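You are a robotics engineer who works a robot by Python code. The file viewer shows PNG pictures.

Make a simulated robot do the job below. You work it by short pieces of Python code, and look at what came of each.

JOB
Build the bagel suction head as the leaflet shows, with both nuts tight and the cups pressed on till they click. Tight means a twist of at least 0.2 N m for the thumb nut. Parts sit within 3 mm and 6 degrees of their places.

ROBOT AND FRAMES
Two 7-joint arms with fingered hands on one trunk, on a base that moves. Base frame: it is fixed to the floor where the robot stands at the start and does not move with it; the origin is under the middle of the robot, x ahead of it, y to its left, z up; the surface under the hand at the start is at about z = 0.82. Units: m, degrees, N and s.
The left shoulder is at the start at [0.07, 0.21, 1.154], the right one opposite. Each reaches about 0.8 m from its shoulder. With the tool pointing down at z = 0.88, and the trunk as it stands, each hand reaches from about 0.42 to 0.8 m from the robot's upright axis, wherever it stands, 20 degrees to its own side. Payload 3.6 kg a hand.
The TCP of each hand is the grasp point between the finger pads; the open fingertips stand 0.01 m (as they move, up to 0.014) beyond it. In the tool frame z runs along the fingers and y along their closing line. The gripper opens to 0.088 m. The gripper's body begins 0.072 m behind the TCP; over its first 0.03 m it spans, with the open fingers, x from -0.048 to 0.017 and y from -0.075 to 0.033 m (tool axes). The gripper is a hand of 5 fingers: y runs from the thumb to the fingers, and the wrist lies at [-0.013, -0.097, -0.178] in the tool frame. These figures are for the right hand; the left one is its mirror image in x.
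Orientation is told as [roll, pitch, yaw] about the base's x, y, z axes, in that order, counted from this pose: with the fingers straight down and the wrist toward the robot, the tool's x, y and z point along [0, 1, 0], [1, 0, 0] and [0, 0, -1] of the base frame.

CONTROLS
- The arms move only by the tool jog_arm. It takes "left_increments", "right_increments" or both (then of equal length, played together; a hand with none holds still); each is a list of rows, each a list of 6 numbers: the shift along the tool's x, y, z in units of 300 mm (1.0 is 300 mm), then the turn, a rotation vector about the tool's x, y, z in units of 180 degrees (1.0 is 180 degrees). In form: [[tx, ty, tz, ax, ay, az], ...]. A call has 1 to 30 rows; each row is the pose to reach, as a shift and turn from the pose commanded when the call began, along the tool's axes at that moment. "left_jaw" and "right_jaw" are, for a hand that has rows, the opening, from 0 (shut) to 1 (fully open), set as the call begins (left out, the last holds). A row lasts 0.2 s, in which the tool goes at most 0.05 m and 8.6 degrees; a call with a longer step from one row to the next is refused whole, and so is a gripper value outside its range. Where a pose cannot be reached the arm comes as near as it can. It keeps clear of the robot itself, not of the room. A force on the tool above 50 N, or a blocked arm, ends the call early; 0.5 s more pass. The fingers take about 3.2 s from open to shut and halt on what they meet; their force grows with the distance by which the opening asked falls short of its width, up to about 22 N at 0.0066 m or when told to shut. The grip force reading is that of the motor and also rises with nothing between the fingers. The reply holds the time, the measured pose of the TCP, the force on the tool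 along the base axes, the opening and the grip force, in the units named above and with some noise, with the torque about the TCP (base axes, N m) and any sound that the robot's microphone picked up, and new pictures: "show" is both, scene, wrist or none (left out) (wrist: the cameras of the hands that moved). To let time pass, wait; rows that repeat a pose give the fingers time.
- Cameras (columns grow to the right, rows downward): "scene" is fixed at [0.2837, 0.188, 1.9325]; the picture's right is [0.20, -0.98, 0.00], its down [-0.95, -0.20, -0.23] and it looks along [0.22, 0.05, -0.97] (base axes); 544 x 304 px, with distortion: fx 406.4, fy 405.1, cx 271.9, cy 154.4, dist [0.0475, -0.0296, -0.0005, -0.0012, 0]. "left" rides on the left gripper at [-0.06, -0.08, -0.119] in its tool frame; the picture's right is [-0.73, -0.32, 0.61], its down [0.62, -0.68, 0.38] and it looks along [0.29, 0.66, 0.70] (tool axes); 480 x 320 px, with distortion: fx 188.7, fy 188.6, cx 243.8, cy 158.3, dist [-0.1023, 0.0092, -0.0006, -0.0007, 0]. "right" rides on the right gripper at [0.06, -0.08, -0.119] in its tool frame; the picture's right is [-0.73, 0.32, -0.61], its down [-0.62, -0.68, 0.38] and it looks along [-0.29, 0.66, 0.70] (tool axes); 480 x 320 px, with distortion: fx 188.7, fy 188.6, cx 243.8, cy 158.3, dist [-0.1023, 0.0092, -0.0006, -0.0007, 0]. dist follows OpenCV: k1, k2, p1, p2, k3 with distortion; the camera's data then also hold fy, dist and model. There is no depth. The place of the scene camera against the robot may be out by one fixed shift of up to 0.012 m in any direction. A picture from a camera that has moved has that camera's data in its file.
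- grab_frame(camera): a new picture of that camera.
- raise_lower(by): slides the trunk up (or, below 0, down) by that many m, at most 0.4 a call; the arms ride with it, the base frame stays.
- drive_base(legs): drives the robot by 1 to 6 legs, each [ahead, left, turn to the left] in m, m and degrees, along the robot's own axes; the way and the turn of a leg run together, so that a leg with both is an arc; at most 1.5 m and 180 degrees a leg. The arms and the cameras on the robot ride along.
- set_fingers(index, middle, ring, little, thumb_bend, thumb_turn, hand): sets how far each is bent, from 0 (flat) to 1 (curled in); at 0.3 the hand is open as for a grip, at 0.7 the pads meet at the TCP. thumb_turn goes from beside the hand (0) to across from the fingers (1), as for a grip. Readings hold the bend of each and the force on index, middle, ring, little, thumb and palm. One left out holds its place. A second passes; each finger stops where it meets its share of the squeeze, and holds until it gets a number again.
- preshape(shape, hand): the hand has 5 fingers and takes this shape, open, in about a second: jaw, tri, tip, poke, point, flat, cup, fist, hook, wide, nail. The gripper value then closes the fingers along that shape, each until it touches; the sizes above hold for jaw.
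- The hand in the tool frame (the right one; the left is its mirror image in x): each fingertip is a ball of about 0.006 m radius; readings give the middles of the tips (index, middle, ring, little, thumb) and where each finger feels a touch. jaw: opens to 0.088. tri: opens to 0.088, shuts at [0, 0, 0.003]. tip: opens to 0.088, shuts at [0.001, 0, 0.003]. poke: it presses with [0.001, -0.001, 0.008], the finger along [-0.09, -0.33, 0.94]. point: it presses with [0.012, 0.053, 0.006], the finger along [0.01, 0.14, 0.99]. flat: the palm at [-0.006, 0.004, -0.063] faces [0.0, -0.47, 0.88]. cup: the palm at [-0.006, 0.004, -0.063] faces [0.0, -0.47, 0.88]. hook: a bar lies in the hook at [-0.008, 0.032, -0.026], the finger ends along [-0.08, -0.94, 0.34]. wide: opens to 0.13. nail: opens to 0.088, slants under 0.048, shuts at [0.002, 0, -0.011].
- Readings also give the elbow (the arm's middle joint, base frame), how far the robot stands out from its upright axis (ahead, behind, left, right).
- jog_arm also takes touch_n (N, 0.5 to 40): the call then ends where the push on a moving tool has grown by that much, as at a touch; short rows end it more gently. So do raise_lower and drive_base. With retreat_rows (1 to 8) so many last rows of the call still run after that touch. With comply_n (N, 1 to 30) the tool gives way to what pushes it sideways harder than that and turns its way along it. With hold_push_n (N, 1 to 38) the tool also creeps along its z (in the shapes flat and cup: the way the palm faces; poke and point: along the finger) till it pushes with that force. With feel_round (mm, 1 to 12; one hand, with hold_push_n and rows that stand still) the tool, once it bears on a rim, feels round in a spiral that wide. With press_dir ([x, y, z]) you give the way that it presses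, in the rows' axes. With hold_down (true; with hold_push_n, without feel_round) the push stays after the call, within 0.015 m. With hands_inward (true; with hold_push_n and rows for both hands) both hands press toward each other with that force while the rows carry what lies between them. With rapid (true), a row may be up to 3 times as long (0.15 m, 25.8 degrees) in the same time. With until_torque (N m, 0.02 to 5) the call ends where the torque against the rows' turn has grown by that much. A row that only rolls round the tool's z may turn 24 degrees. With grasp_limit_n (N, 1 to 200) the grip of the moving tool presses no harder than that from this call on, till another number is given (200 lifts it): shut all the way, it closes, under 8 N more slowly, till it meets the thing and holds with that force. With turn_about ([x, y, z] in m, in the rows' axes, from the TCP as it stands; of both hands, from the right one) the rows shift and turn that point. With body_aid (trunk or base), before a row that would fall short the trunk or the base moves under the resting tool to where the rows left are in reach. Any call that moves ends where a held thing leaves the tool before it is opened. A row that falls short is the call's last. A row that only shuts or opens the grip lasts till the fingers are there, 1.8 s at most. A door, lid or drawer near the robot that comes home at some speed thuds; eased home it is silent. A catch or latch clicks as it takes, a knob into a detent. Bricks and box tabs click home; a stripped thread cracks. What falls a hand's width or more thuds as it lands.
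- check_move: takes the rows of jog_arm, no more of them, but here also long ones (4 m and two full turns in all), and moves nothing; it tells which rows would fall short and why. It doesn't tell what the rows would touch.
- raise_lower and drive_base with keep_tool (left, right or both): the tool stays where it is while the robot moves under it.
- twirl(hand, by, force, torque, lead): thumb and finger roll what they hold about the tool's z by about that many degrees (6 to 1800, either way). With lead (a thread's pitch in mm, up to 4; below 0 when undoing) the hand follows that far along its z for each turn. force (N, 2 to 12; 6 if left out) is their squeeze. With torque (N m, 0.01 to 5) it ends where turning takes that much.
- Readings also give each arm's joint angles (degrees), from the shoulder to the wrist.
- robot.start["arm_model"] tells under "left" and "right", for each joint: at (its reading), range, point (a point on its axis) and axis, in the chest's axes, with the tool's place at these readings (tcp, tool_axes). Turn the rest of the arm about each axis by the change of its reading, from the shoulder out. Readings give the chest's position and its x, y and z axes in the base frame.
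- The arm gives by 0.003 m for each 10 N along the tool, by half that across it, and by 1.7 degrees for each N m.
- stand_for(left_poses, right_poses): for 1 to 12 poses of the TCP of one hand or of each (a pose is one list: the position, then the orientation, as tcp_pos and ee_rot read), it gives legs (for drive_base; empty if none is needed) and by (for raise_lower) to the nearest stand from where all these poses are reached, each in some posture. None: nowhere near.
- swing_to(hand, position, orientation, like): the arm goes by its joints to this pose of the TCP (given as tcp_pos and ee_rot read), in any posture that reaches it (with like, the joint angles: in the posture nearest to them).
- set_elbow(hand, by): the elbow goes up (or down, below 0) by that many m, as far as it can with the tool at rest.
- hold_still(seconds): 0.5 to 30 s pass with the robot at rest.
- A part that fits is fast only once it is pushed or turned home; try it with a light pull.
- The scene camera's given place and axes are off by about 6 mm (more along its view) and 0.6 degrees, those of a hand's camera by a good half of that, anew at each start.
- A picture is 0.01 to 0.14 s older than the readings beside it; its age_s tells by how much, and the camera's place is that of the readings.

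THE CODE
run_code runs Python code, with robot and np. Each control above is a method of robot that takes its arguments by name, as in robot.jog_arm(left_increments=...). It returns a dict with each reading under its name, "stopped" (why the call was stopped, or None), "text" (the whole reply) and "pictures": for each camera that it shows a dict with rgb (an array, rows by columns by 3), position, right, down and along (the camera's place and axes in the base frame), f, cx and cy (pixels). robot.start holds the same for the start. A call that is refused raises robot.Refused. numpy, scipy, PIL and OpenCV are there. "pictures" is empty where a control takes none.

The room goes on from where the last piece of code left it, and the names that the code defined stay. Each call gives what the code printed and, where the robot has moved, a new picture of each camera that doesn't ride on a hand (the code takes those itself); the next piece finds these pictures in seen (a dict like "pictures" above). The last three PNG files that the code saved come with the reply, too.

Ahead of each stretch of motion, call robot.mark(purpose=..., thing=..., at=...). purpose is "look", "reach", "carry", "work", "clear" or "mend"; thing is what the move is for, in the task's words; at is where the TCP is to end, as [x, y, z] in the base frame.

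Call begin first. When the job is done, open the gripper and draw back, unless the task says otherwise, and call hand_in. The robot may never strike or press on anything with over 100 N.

Request:
begin()

```text
The code runs in /workdir/runs/start0.
time: 0.0
left_tcp_pos: [0.479, 0.3066, 1.1427]
left_ee_rot: [0.0, 0.1, 0.0]
left_force: [-0.2, 0.1, -0.7]
left_torque: [0.01, -0.01, 0.02]
left_gripper_width: 0.0875
left_gripper_force: 0.1
left_shape: jaw
left_bend: [0.3, 0.3, 0.3, 0.3, 0.3, 0.97]
left_finger forces: [0.0, 0.0, 0.1, 0.1, 0.0, 0.0]
left_fingertips: [[-0.0054, 0.0493, 0.0023], [0.0085, 0.0497, 0.0031], [0.022, 0.0504, -0.0005], [0.0362, 0.0481, -0.0155], [-0.0001, -0.05, 0.0015]]
left_joint angles: [-12.1, 119.4, 28.9, 115.5, 98.0, -60.8, 42.5]
left_elbow: [0.1301, 0.4716, 1.3045]
right_tcp_pos: [0.5447, -0.0894, 1.0678]
right_ee_rot: [0.0, 0.0, 0.0]
right_force: [-1.3, -0.1, -0.3]
right_torque: [-0.04, -0.04, -0.02]
right_gripper_width: 0.0877
right_gripper_force: 0.0
right_shape: jaw
right_bend: [0.3, 0.3, 0.3, 0.3, 0.3, 0.97]
right_finger forces: [0.0, 0.0, 0.0, 0.0, 0.0, 0.0]
right_fingertips: [[0.0052, 0.049, 0.0014], [-0.0097, 0.0494, 0.0037], [-0.0234, 0.05, -0.0007], [-0.0373, 0.0478, -0.0159], [-0.0001, -0.0502, 0.0008]]
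right_joint angles: [106.2, 36.3, -92.8, 107.5, -110.8, 80.9, -106.7]
right_elbow: [0.3226, -0.3694, 1.227]
trunk travel left (down, up): [-0.689, 0.251]
robot x, y, heading: [0.0015, 0.0043, 0.1]
stands out: [0.608, 0.267, 0.55, 0.428]
chest position: [0.0023, 0.0009, 1.1533]
chest axes: [[1.0, 0.0, -0.0025], [0.0, 1.0, -0.0007], [0.0025, 0.0007, 1.0]]
at 0 s; pictures: scene
```

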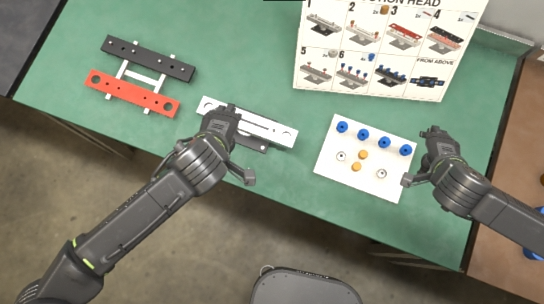

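```python
from PIL import Image
import cv2
print(robot.start.keys())
def save(p,name,scale=3,crop=None):
    im=Image.fromarray(p['rgb'])
    if crop: im=im.crop(crop)
    im=im.resize((int(im.width*scale),int(im.height*scale)),Image.LANCZOS)
    im.save(name)
s=robot.grab_frame(camera='scene')
print(s.keys())
p=s['pictures']['scene']
print({k:v for k,v in p.items() if k!='rgb'})
save(p,'scene.png',3)
l=robot.grab_frame(camera='left')['pictures']['left']
r=robot.grab_frame(camera='right')['pictures']['right']
save(l,'l.png',3);save(r,'r.png',3)
print({k:v for k,v in l.items() if k!='rgb'})
print({k:v for k,v in r.items() if k!='rgb'})
print(robot.start['arm_model'])
```

```text
dict_keys(['stopped', 'text', 'time', 'left_tcp_pos', 'left_ee_rot', 'left_force', 'left_torque', 'left_gripper_width', 'left_gripper_force', 'left_shape', 'left_bend', 'left_finger forces', 'left_fingertips', 'left_joint angles', 'left_elbow', 'right_tcp_pos', 'right_ee_rot', 'right_force', 'right_torque', 'right_gripper_width', 'right_gripper_force', 'right_shape', 'right_bend', 'right_finger forces', 'right_fingertips', 'right_joint angles', 'right_elbow', 'trunk travel left (down, up)', 'robot x, y, heading', 'stands out', 'chest position', 'chest axes', 'pictures', 'arm_model'])
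dict_keys(['stopped', 'text', 'taken', 'pictures'])
{'position': array([0.2837, 0.188 , 1.9325]), 'right': array([ 0.2022, -0.9793,  0.    ]), 'down': array([-0.9537, -0.1969, -0.2274]), 'along': array([ 0.2227,  0.046 , -0.9738]), 'f': 406.4, 'cx': 271.9, 'cy': 154.4, 'fy': 405.1, 'dist': array([ 0.0475, -0.0296, -0.0005, -0.0012,  0.    ]), 'model': 'radial', 'age_s': 0.087}
{'position': array([0.4014, 0.2475, 1.2609]), 'right': array([-0.3229, -0.7267, -0.6063]), 'down': array([-0.6817,  0.6229, -0.3837]), 'along': array([ 0.6566,  0.2895, -0.6966]), 'f': 188.7, 'cx': 243.8, 'cy': 158.3, 'fy': 188.6, 'dist': array([-0.1023,  0.0092, -0.0006, -0.0007,  0.    ]), 'model': 'radial', 'age_s': 0.09}
{'position': array([ 0.4644, -0.0288,  1.1864]), 'right': array([ 0.3242, -0.7256,  0.6069]), 'down': array([-0.681 , -0.6243, -0.3826]), 'along': array([ 0.6565, -0.2894, -0.6966]), 'f': 188.7, 'cx': 243.8, 'cy': 158.3, 'fy': 188.6, 'dist': array([-0.1023,  0.0092, -0.0006, -0.0007,  0.    ]), 'model': 'radial', 'age_s': 0.093}
{'left': {'at': [-12.06, 119.37, 28.88, 115.52, 98.05, -60.83, 42.5], 'range': [[-66.0, 170.0], [-23.0, 147.0], [-147.0, 147.0], [2.0, 144.0], [-164.0, 164.0], [-81.0, 81.0], [-172.0, 172.0]], 'point': [[0.0671, 0.1415, 0.0004], [0.0671, 0.2095, 0.0005], [0.0764, 0.2896, 0.0447], [0.1256, 0.4698, 0.1546], [0.2154, 0.4348, 0.1702], [0.3754, 0.3181, 0.1705], [0.4087, 0.3182, 0.1267]], 'axis': [[0.0, -1.0, -0.0007], [0.9785, 0.0001, -0.2064], [-0.1012, -0.8711, -0.4805], [0.315, 0.4301, -0.8461], [-0.8079, 0.5893, -0.0013], [-0.5372, -0.7374, -0.4094], [-0.6052, -0.0011, 0.796]], 'slides': [False, False, False, False, False, False, False], 'tcp': [0.473, 0.3057, -0.0069], 'tool_axes': [[-0.0008, 1.0, 0.0008], [1.0, 0.0008, 0.0043], [0.0043, 0.0008, -1.0]]},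 'right': {'at': [106.2, 36.27, -92.77, 107.54, -110.83, 80.94, -106.66], 'range': [[-66.0, 170.0], [-23.0, 147.0], [-147.0, 147.0], [2.0, 144.0], [-164.0, 164.0], [-81.0, 81.0], [-172.0, 172.0]], 'point': [[0.0671, -0.1432, 0.0002], [0.0671, -0.2111, 0.0002], [0.1383, -0.2656, 0.021], [0.3213, -0.3692, 0.0732], [0.3777, -0.2904, 0.0849], [0.4412, -0.1031, 0.0941], [0.4745, -0.103, 0.0503]], 'axis': [[0.0, -1.0, -0.0007], [0.2815, 0.0007, -0.9596], [0.7736, -0.5918, 0.2265], [-0.2537, 0.0383, 0.9665], [0.3206, 0.9461, 0.0466], [-0.7628, 0.287, -0.5795], [0.6051, 0.0006, -0.7962]], 'slides': [False, False, False, False, False, False, False], 'tcp': [0.5388, -0.0903, -0.0833], 'tool_axes': [[-0.0001, 1.0, 0.0007], [1.0, 0.0001, 0.0041], [0.0041, 0.0007, -1.0]]}}
at 0 s; pictures: scene.png, l.png, r.png
```

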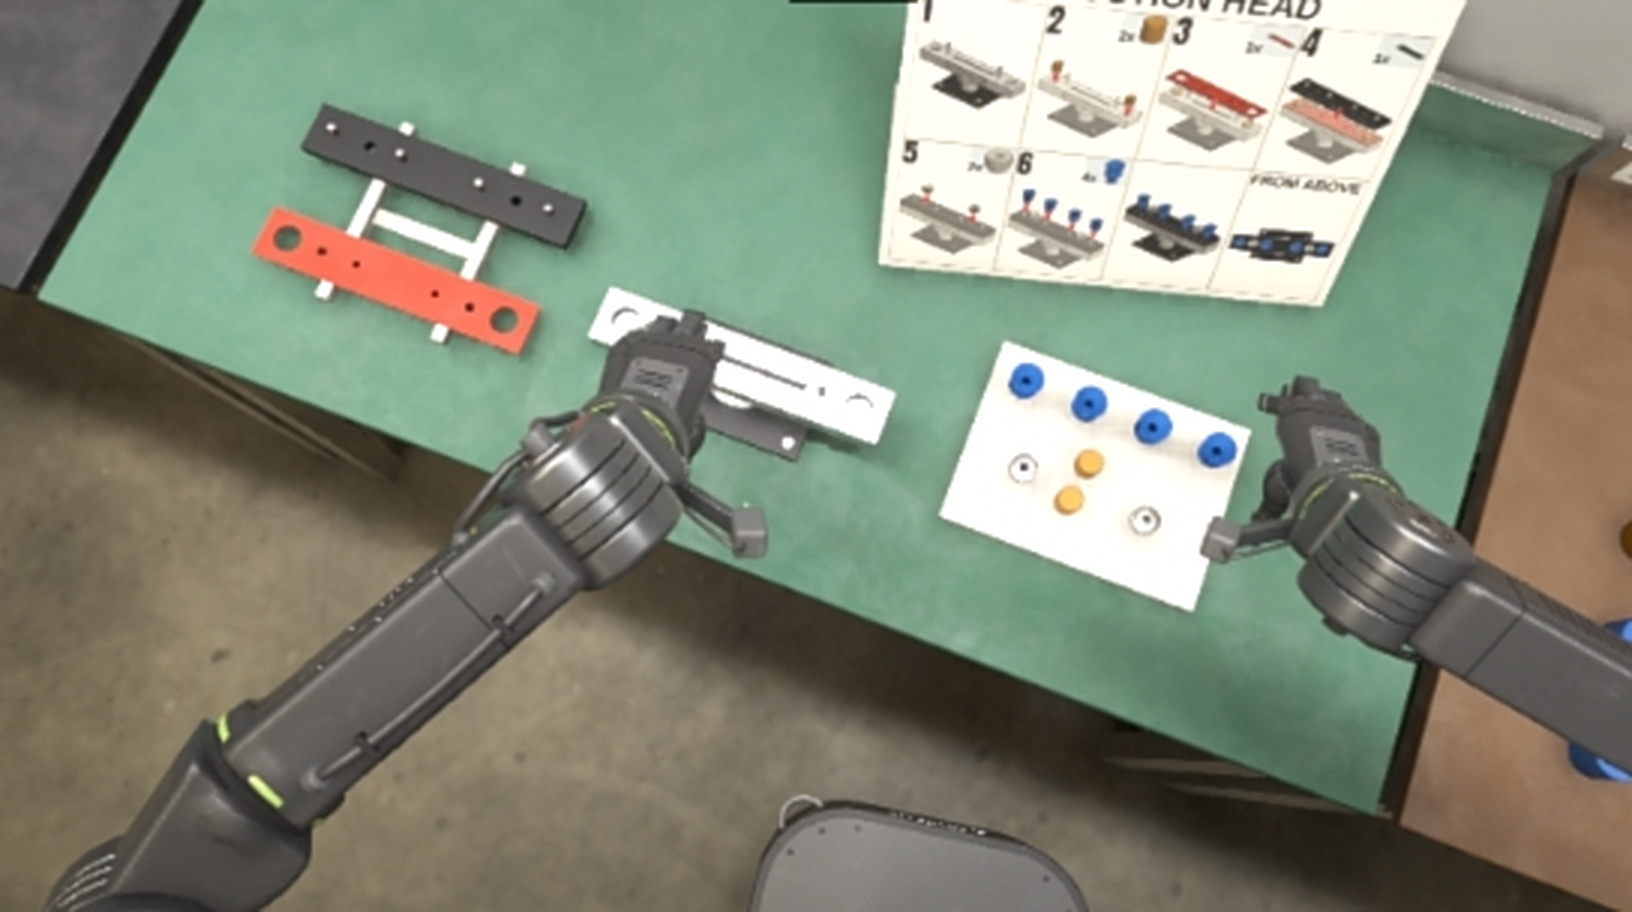

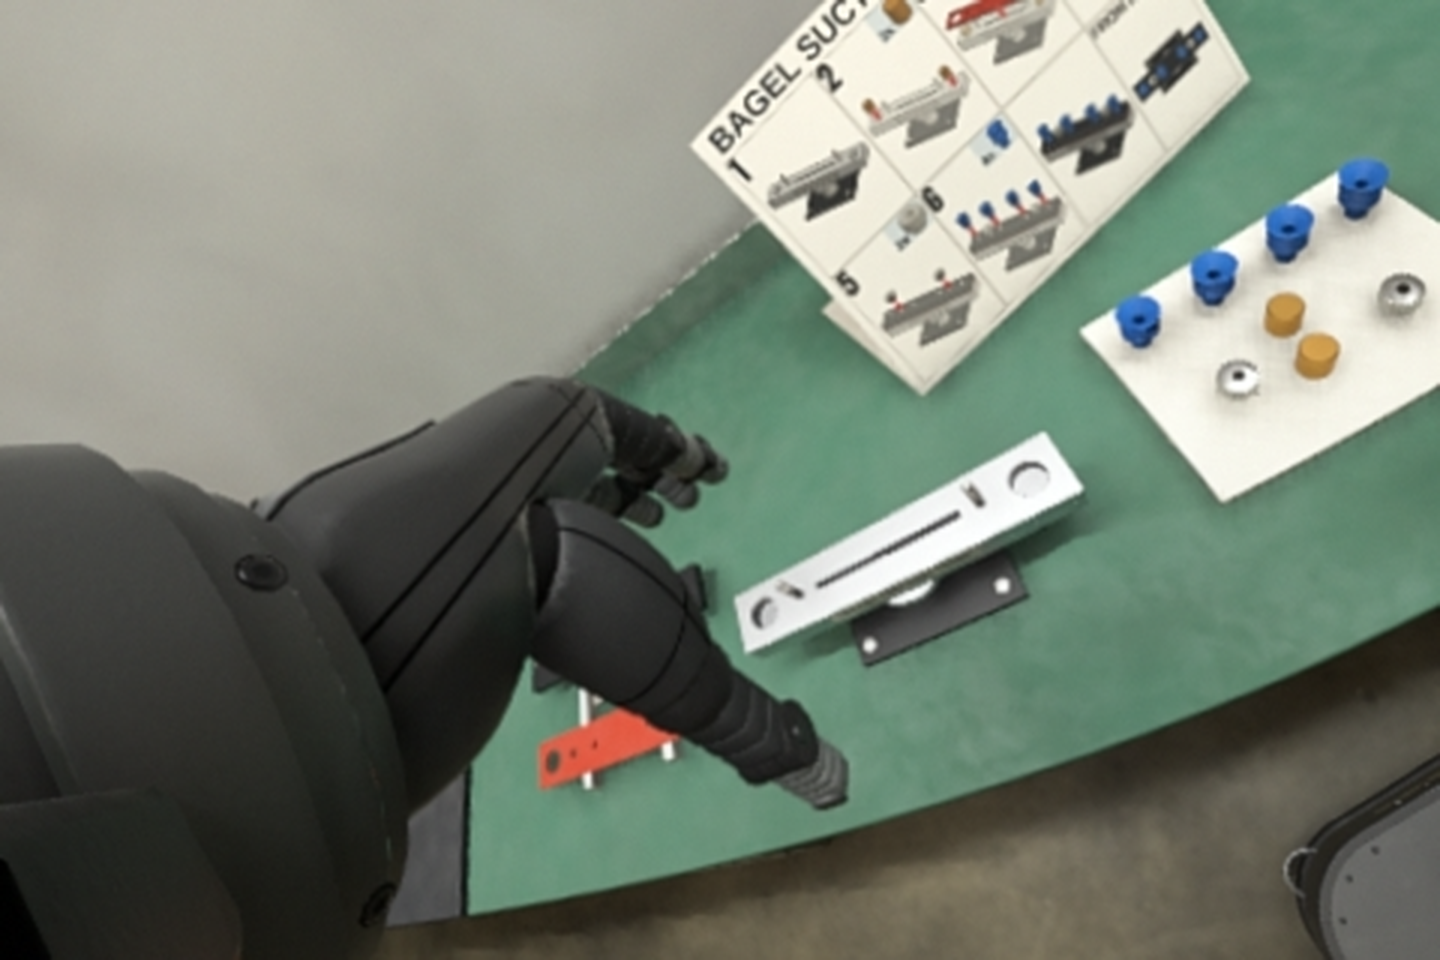

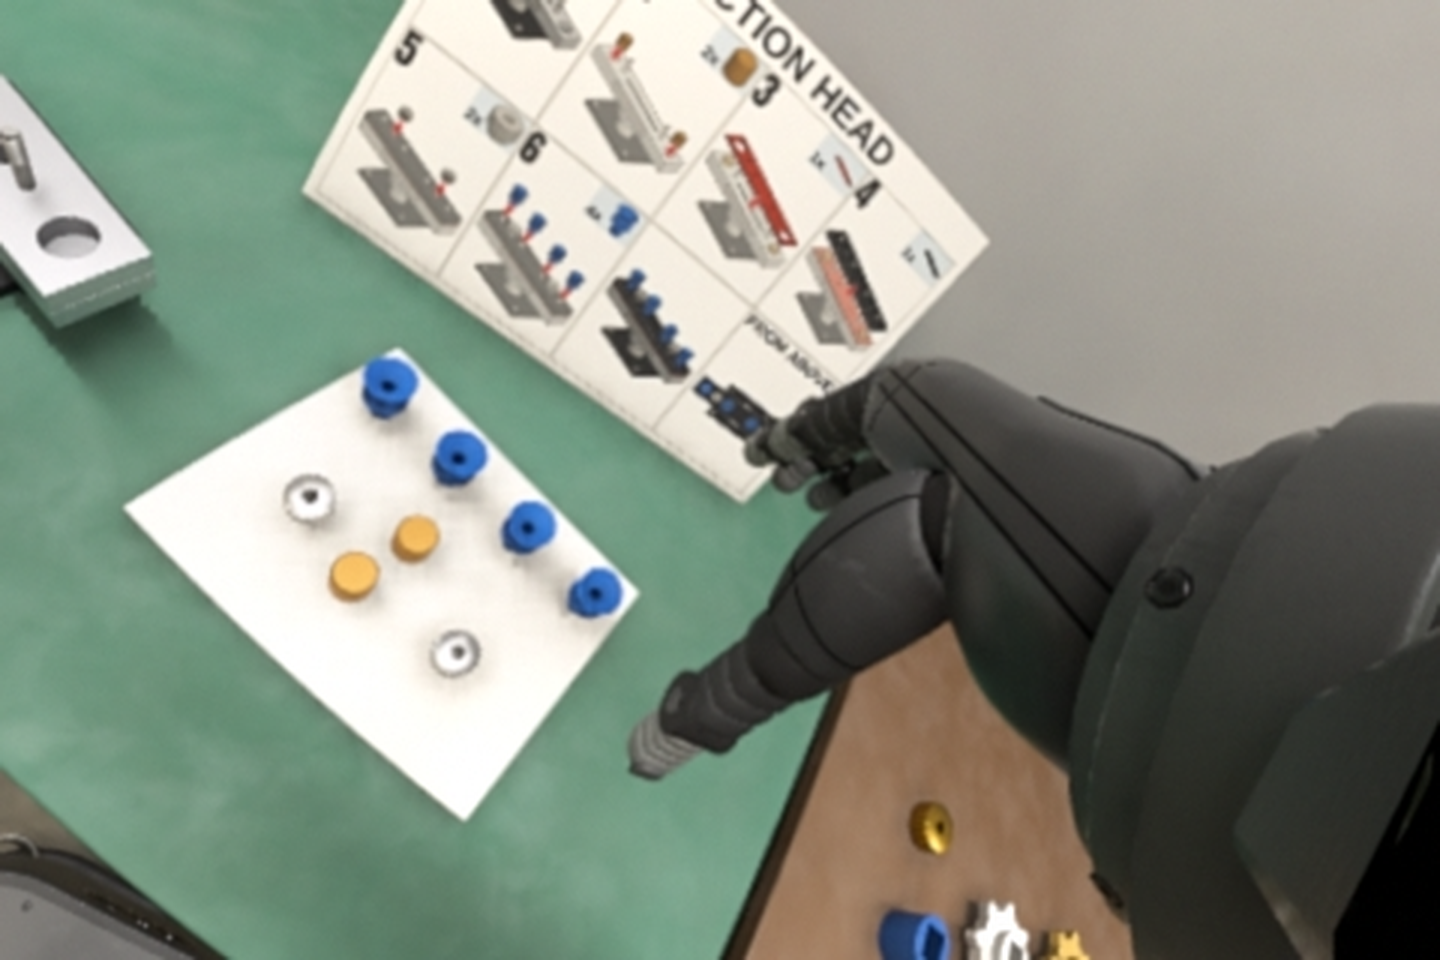

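```python
def grab(cam,n=8):
    ps=[robot.grab_frame(camera=cam)['pictures'][cam] for _ in range(n)]
    p=dict(ps[-1]); p['rgbf']=np.mean([q['rgb'].astype(float) for q in ps],axis=0)
    p['rgb']=np.clip(p['rgbf']+.5,0,255).astype(np.uint8)
    for k in ['position','right','down','along']:
        p[k]=np.mean([q[k] for q in ps],axis=0)
    return p
S0=grab('scene',16);L0=grab('left',16);R0=grab('right',16)
save(S0,'a.png',8,(285,0,495,110))
save(R0,'b.png',6,(95,0,335,175))
save(L0,'c.png',7,(225,0,425,140))
```

```text
at 0 s; pictures: a.png, b.png, c.png
```

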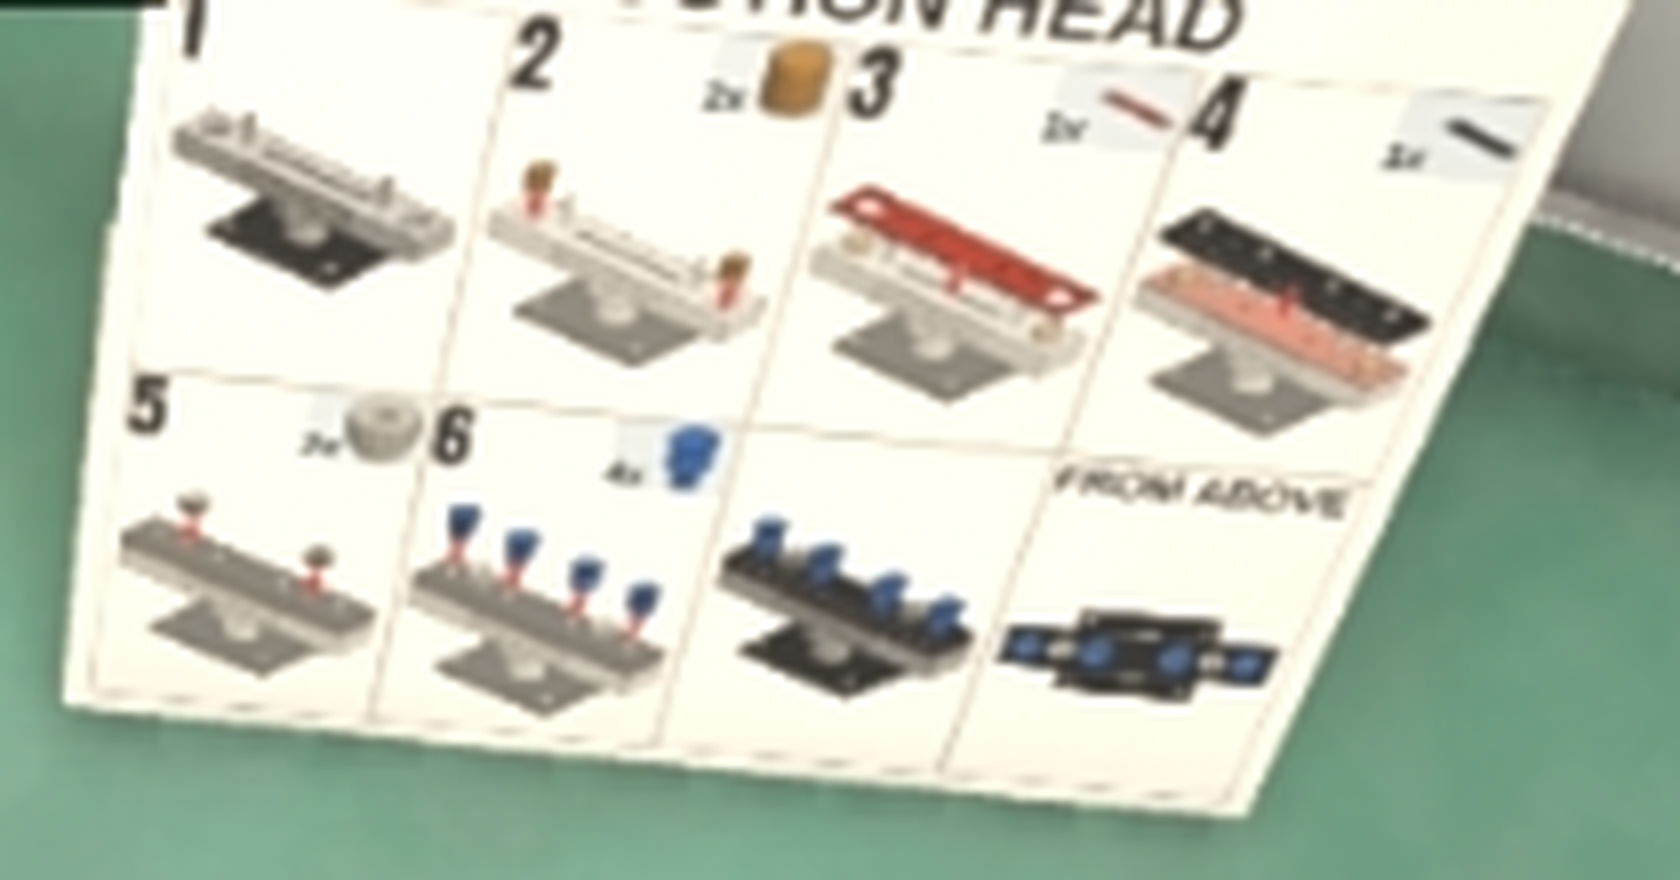

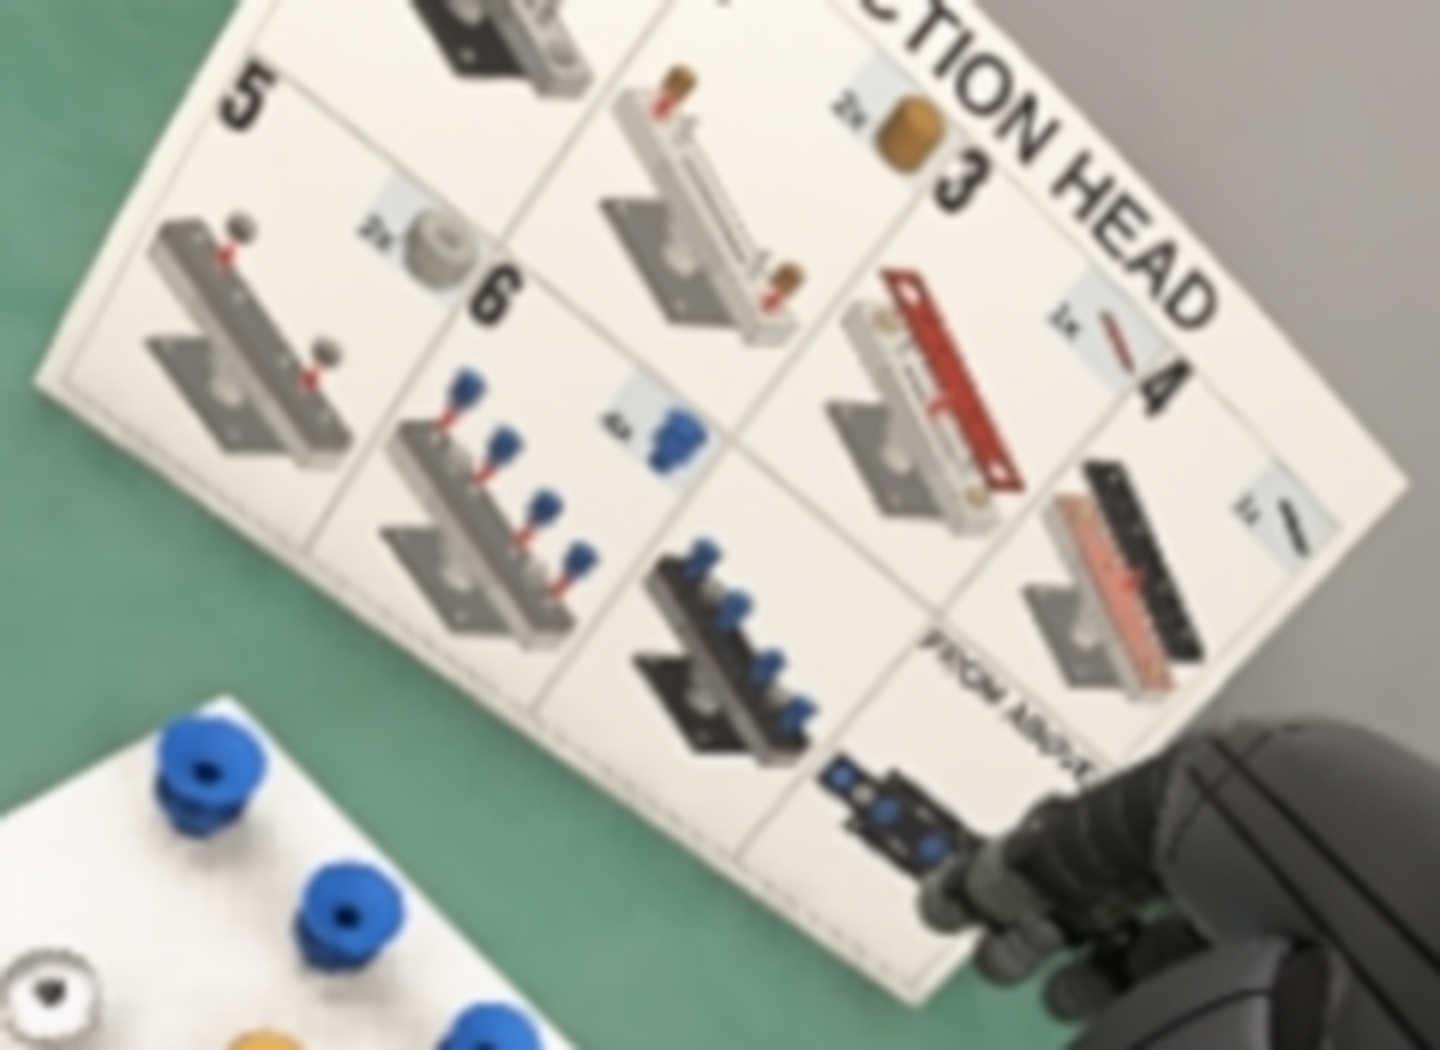

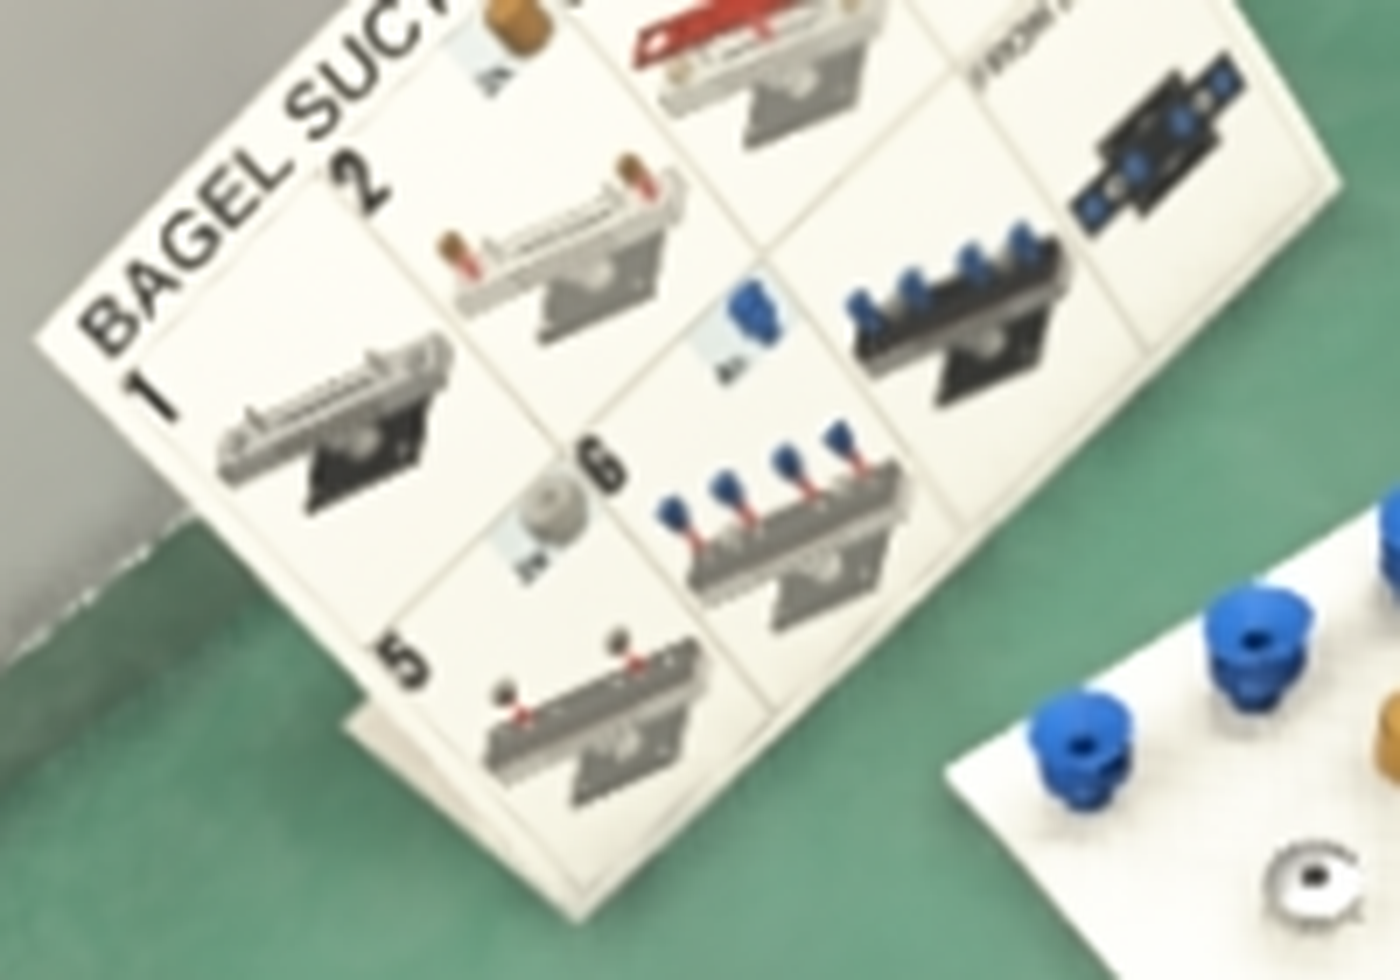

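```python
from PIL import ImageDraw
def savegrid(p,name,scale,crop,step=10,marks=None,gamma=1.0):
    a=p['rgb']
    if gamma!=1.0: a=(255*(a/255.)**gamma).astype(np.uint8)
    im=Image.fromarray(a).crop(crop)
    im=im.resize((int(im.width*scale),int(im.height*scale)),Image.BICUBIC)
    d=ImageDraw.Draw(im)
    x0,y0,x1,y1=crop
    if step:
        for x in range((x0+step-1)//step*step,x1,step):
            X=(x-x0+.5)*scale; d.line([(X,0),(X,8)],fill=(255,0,255)); d.text((X+2,8),str(x),fill=(255,0,255))
            for y in range((y0+step-1)//step*step,y1,step):
                Y=(y-y0+.5)*scale; d.rectangle([X-1,Y-1,X,Y],fill=(255,0,255))
        for y in range((y0+step-1)//step*step,y1,step):
            Y=(y-y0+.5)*scale; d.line([(0,Y),(8,Y)],fill=(255,0,255)); d.text((10,Y-5),str(y),fill=(255,0,255))
    if marks is not None:
        for m in marks:
            X=(m[0]-x0+.5)*scale;Y=(m[1]-y0+.5)*scale
            d.ellipse([X-1.5,Y-1.5,X+1.5,Y+1.5],fill=(255,0,0) if len(m)<3 else m[2])
    im.save(name)
savegrid(S0,'a.png',12,(78,25,205,125))
savegrid(S0,'b.png',12,(305,105,425,210))
savegrid(S0,'c.png',12,(190,85,305,160))
```

```text
at 0 s; pictures: a.png, b.png, c.png
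```

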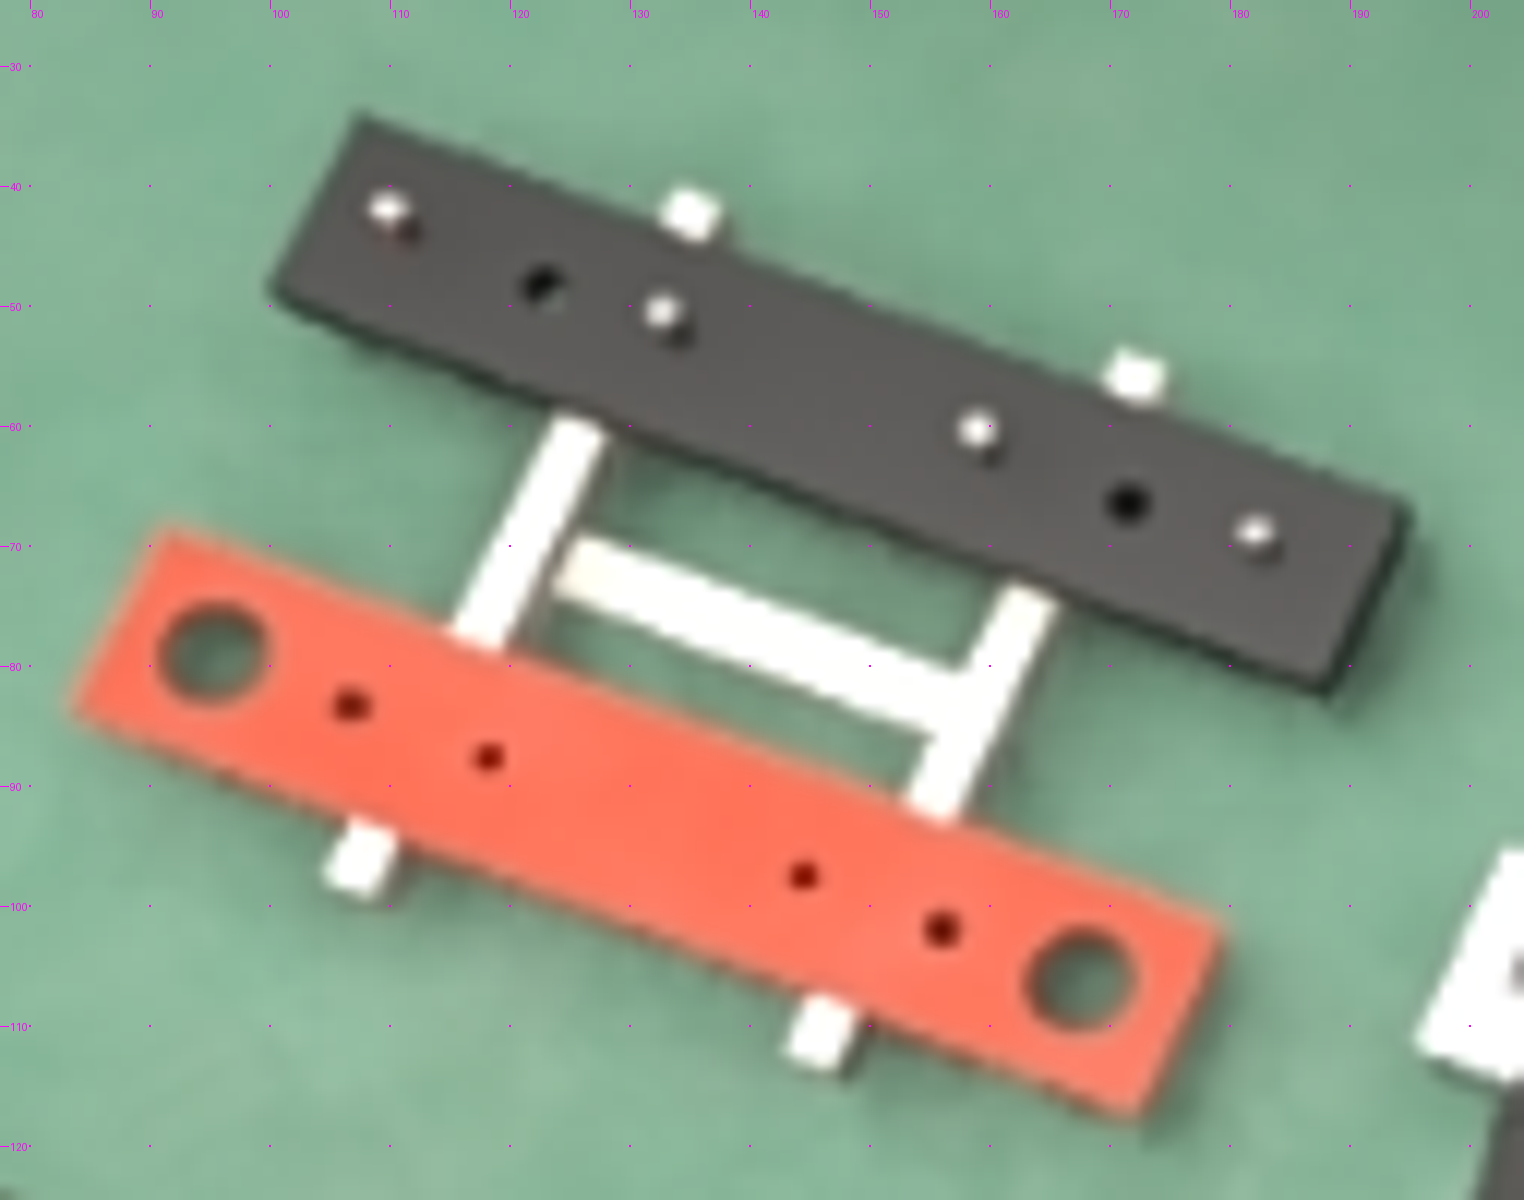

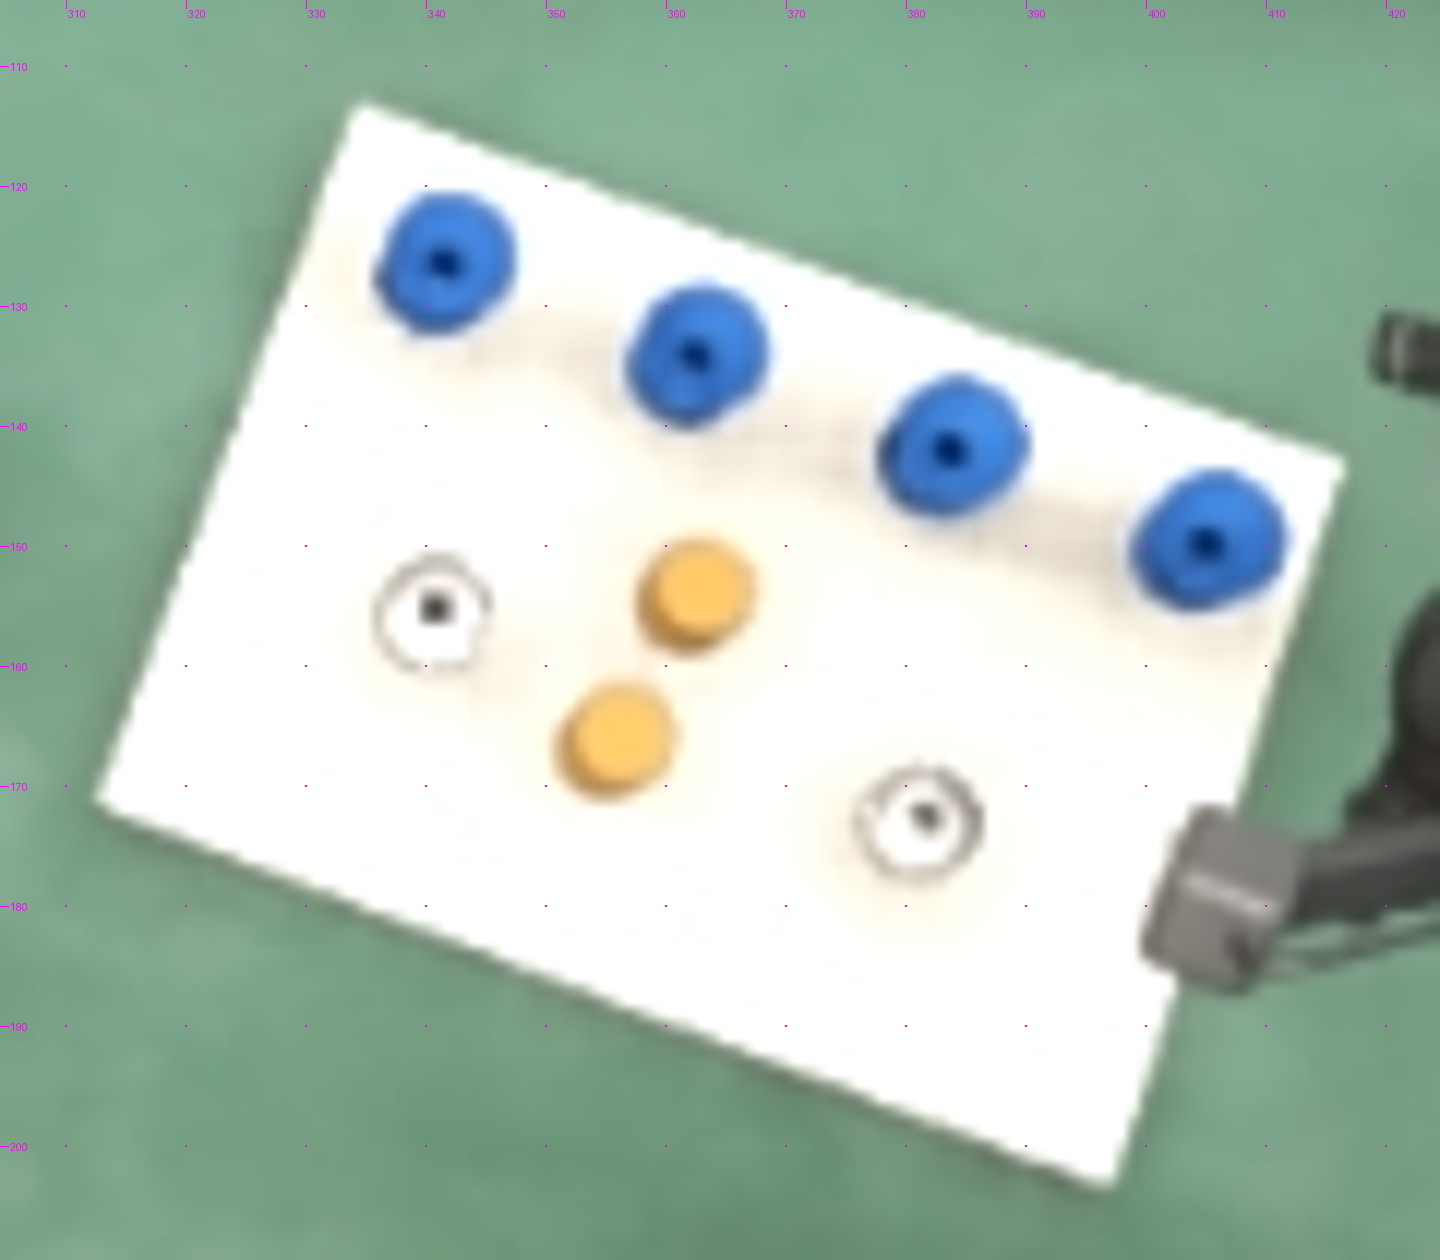

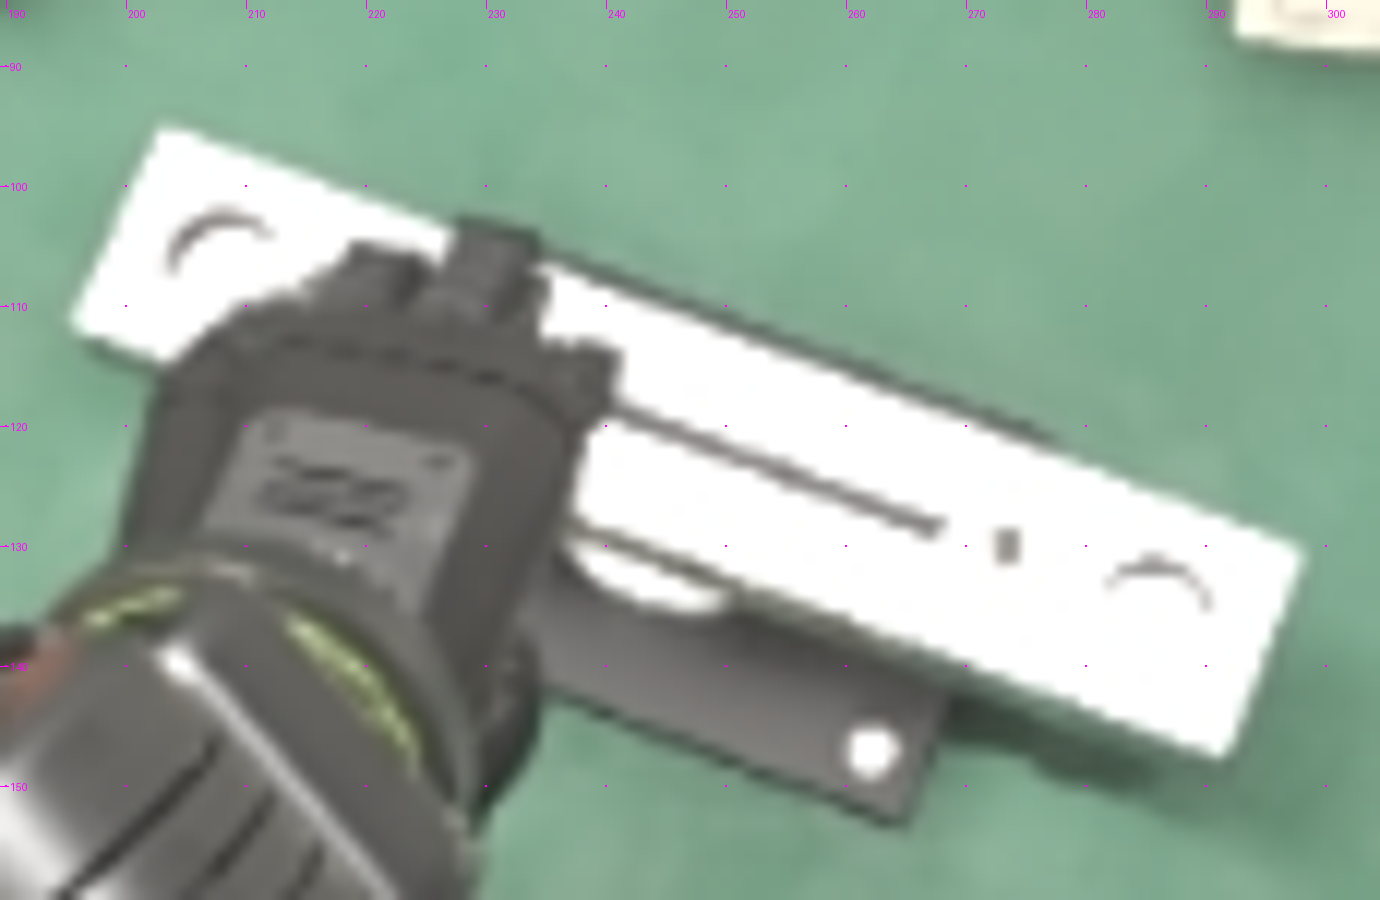

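```python
savegrid(L0,'a.png',11,(235,135,370,230))
savegrid(L0,'b.png',11,(352,45,480,175))
savegrid(R0,'c.png',6,(0,15,220,280))
```

```text
at 0 s; pictures: a.png, b.png, c.png
```

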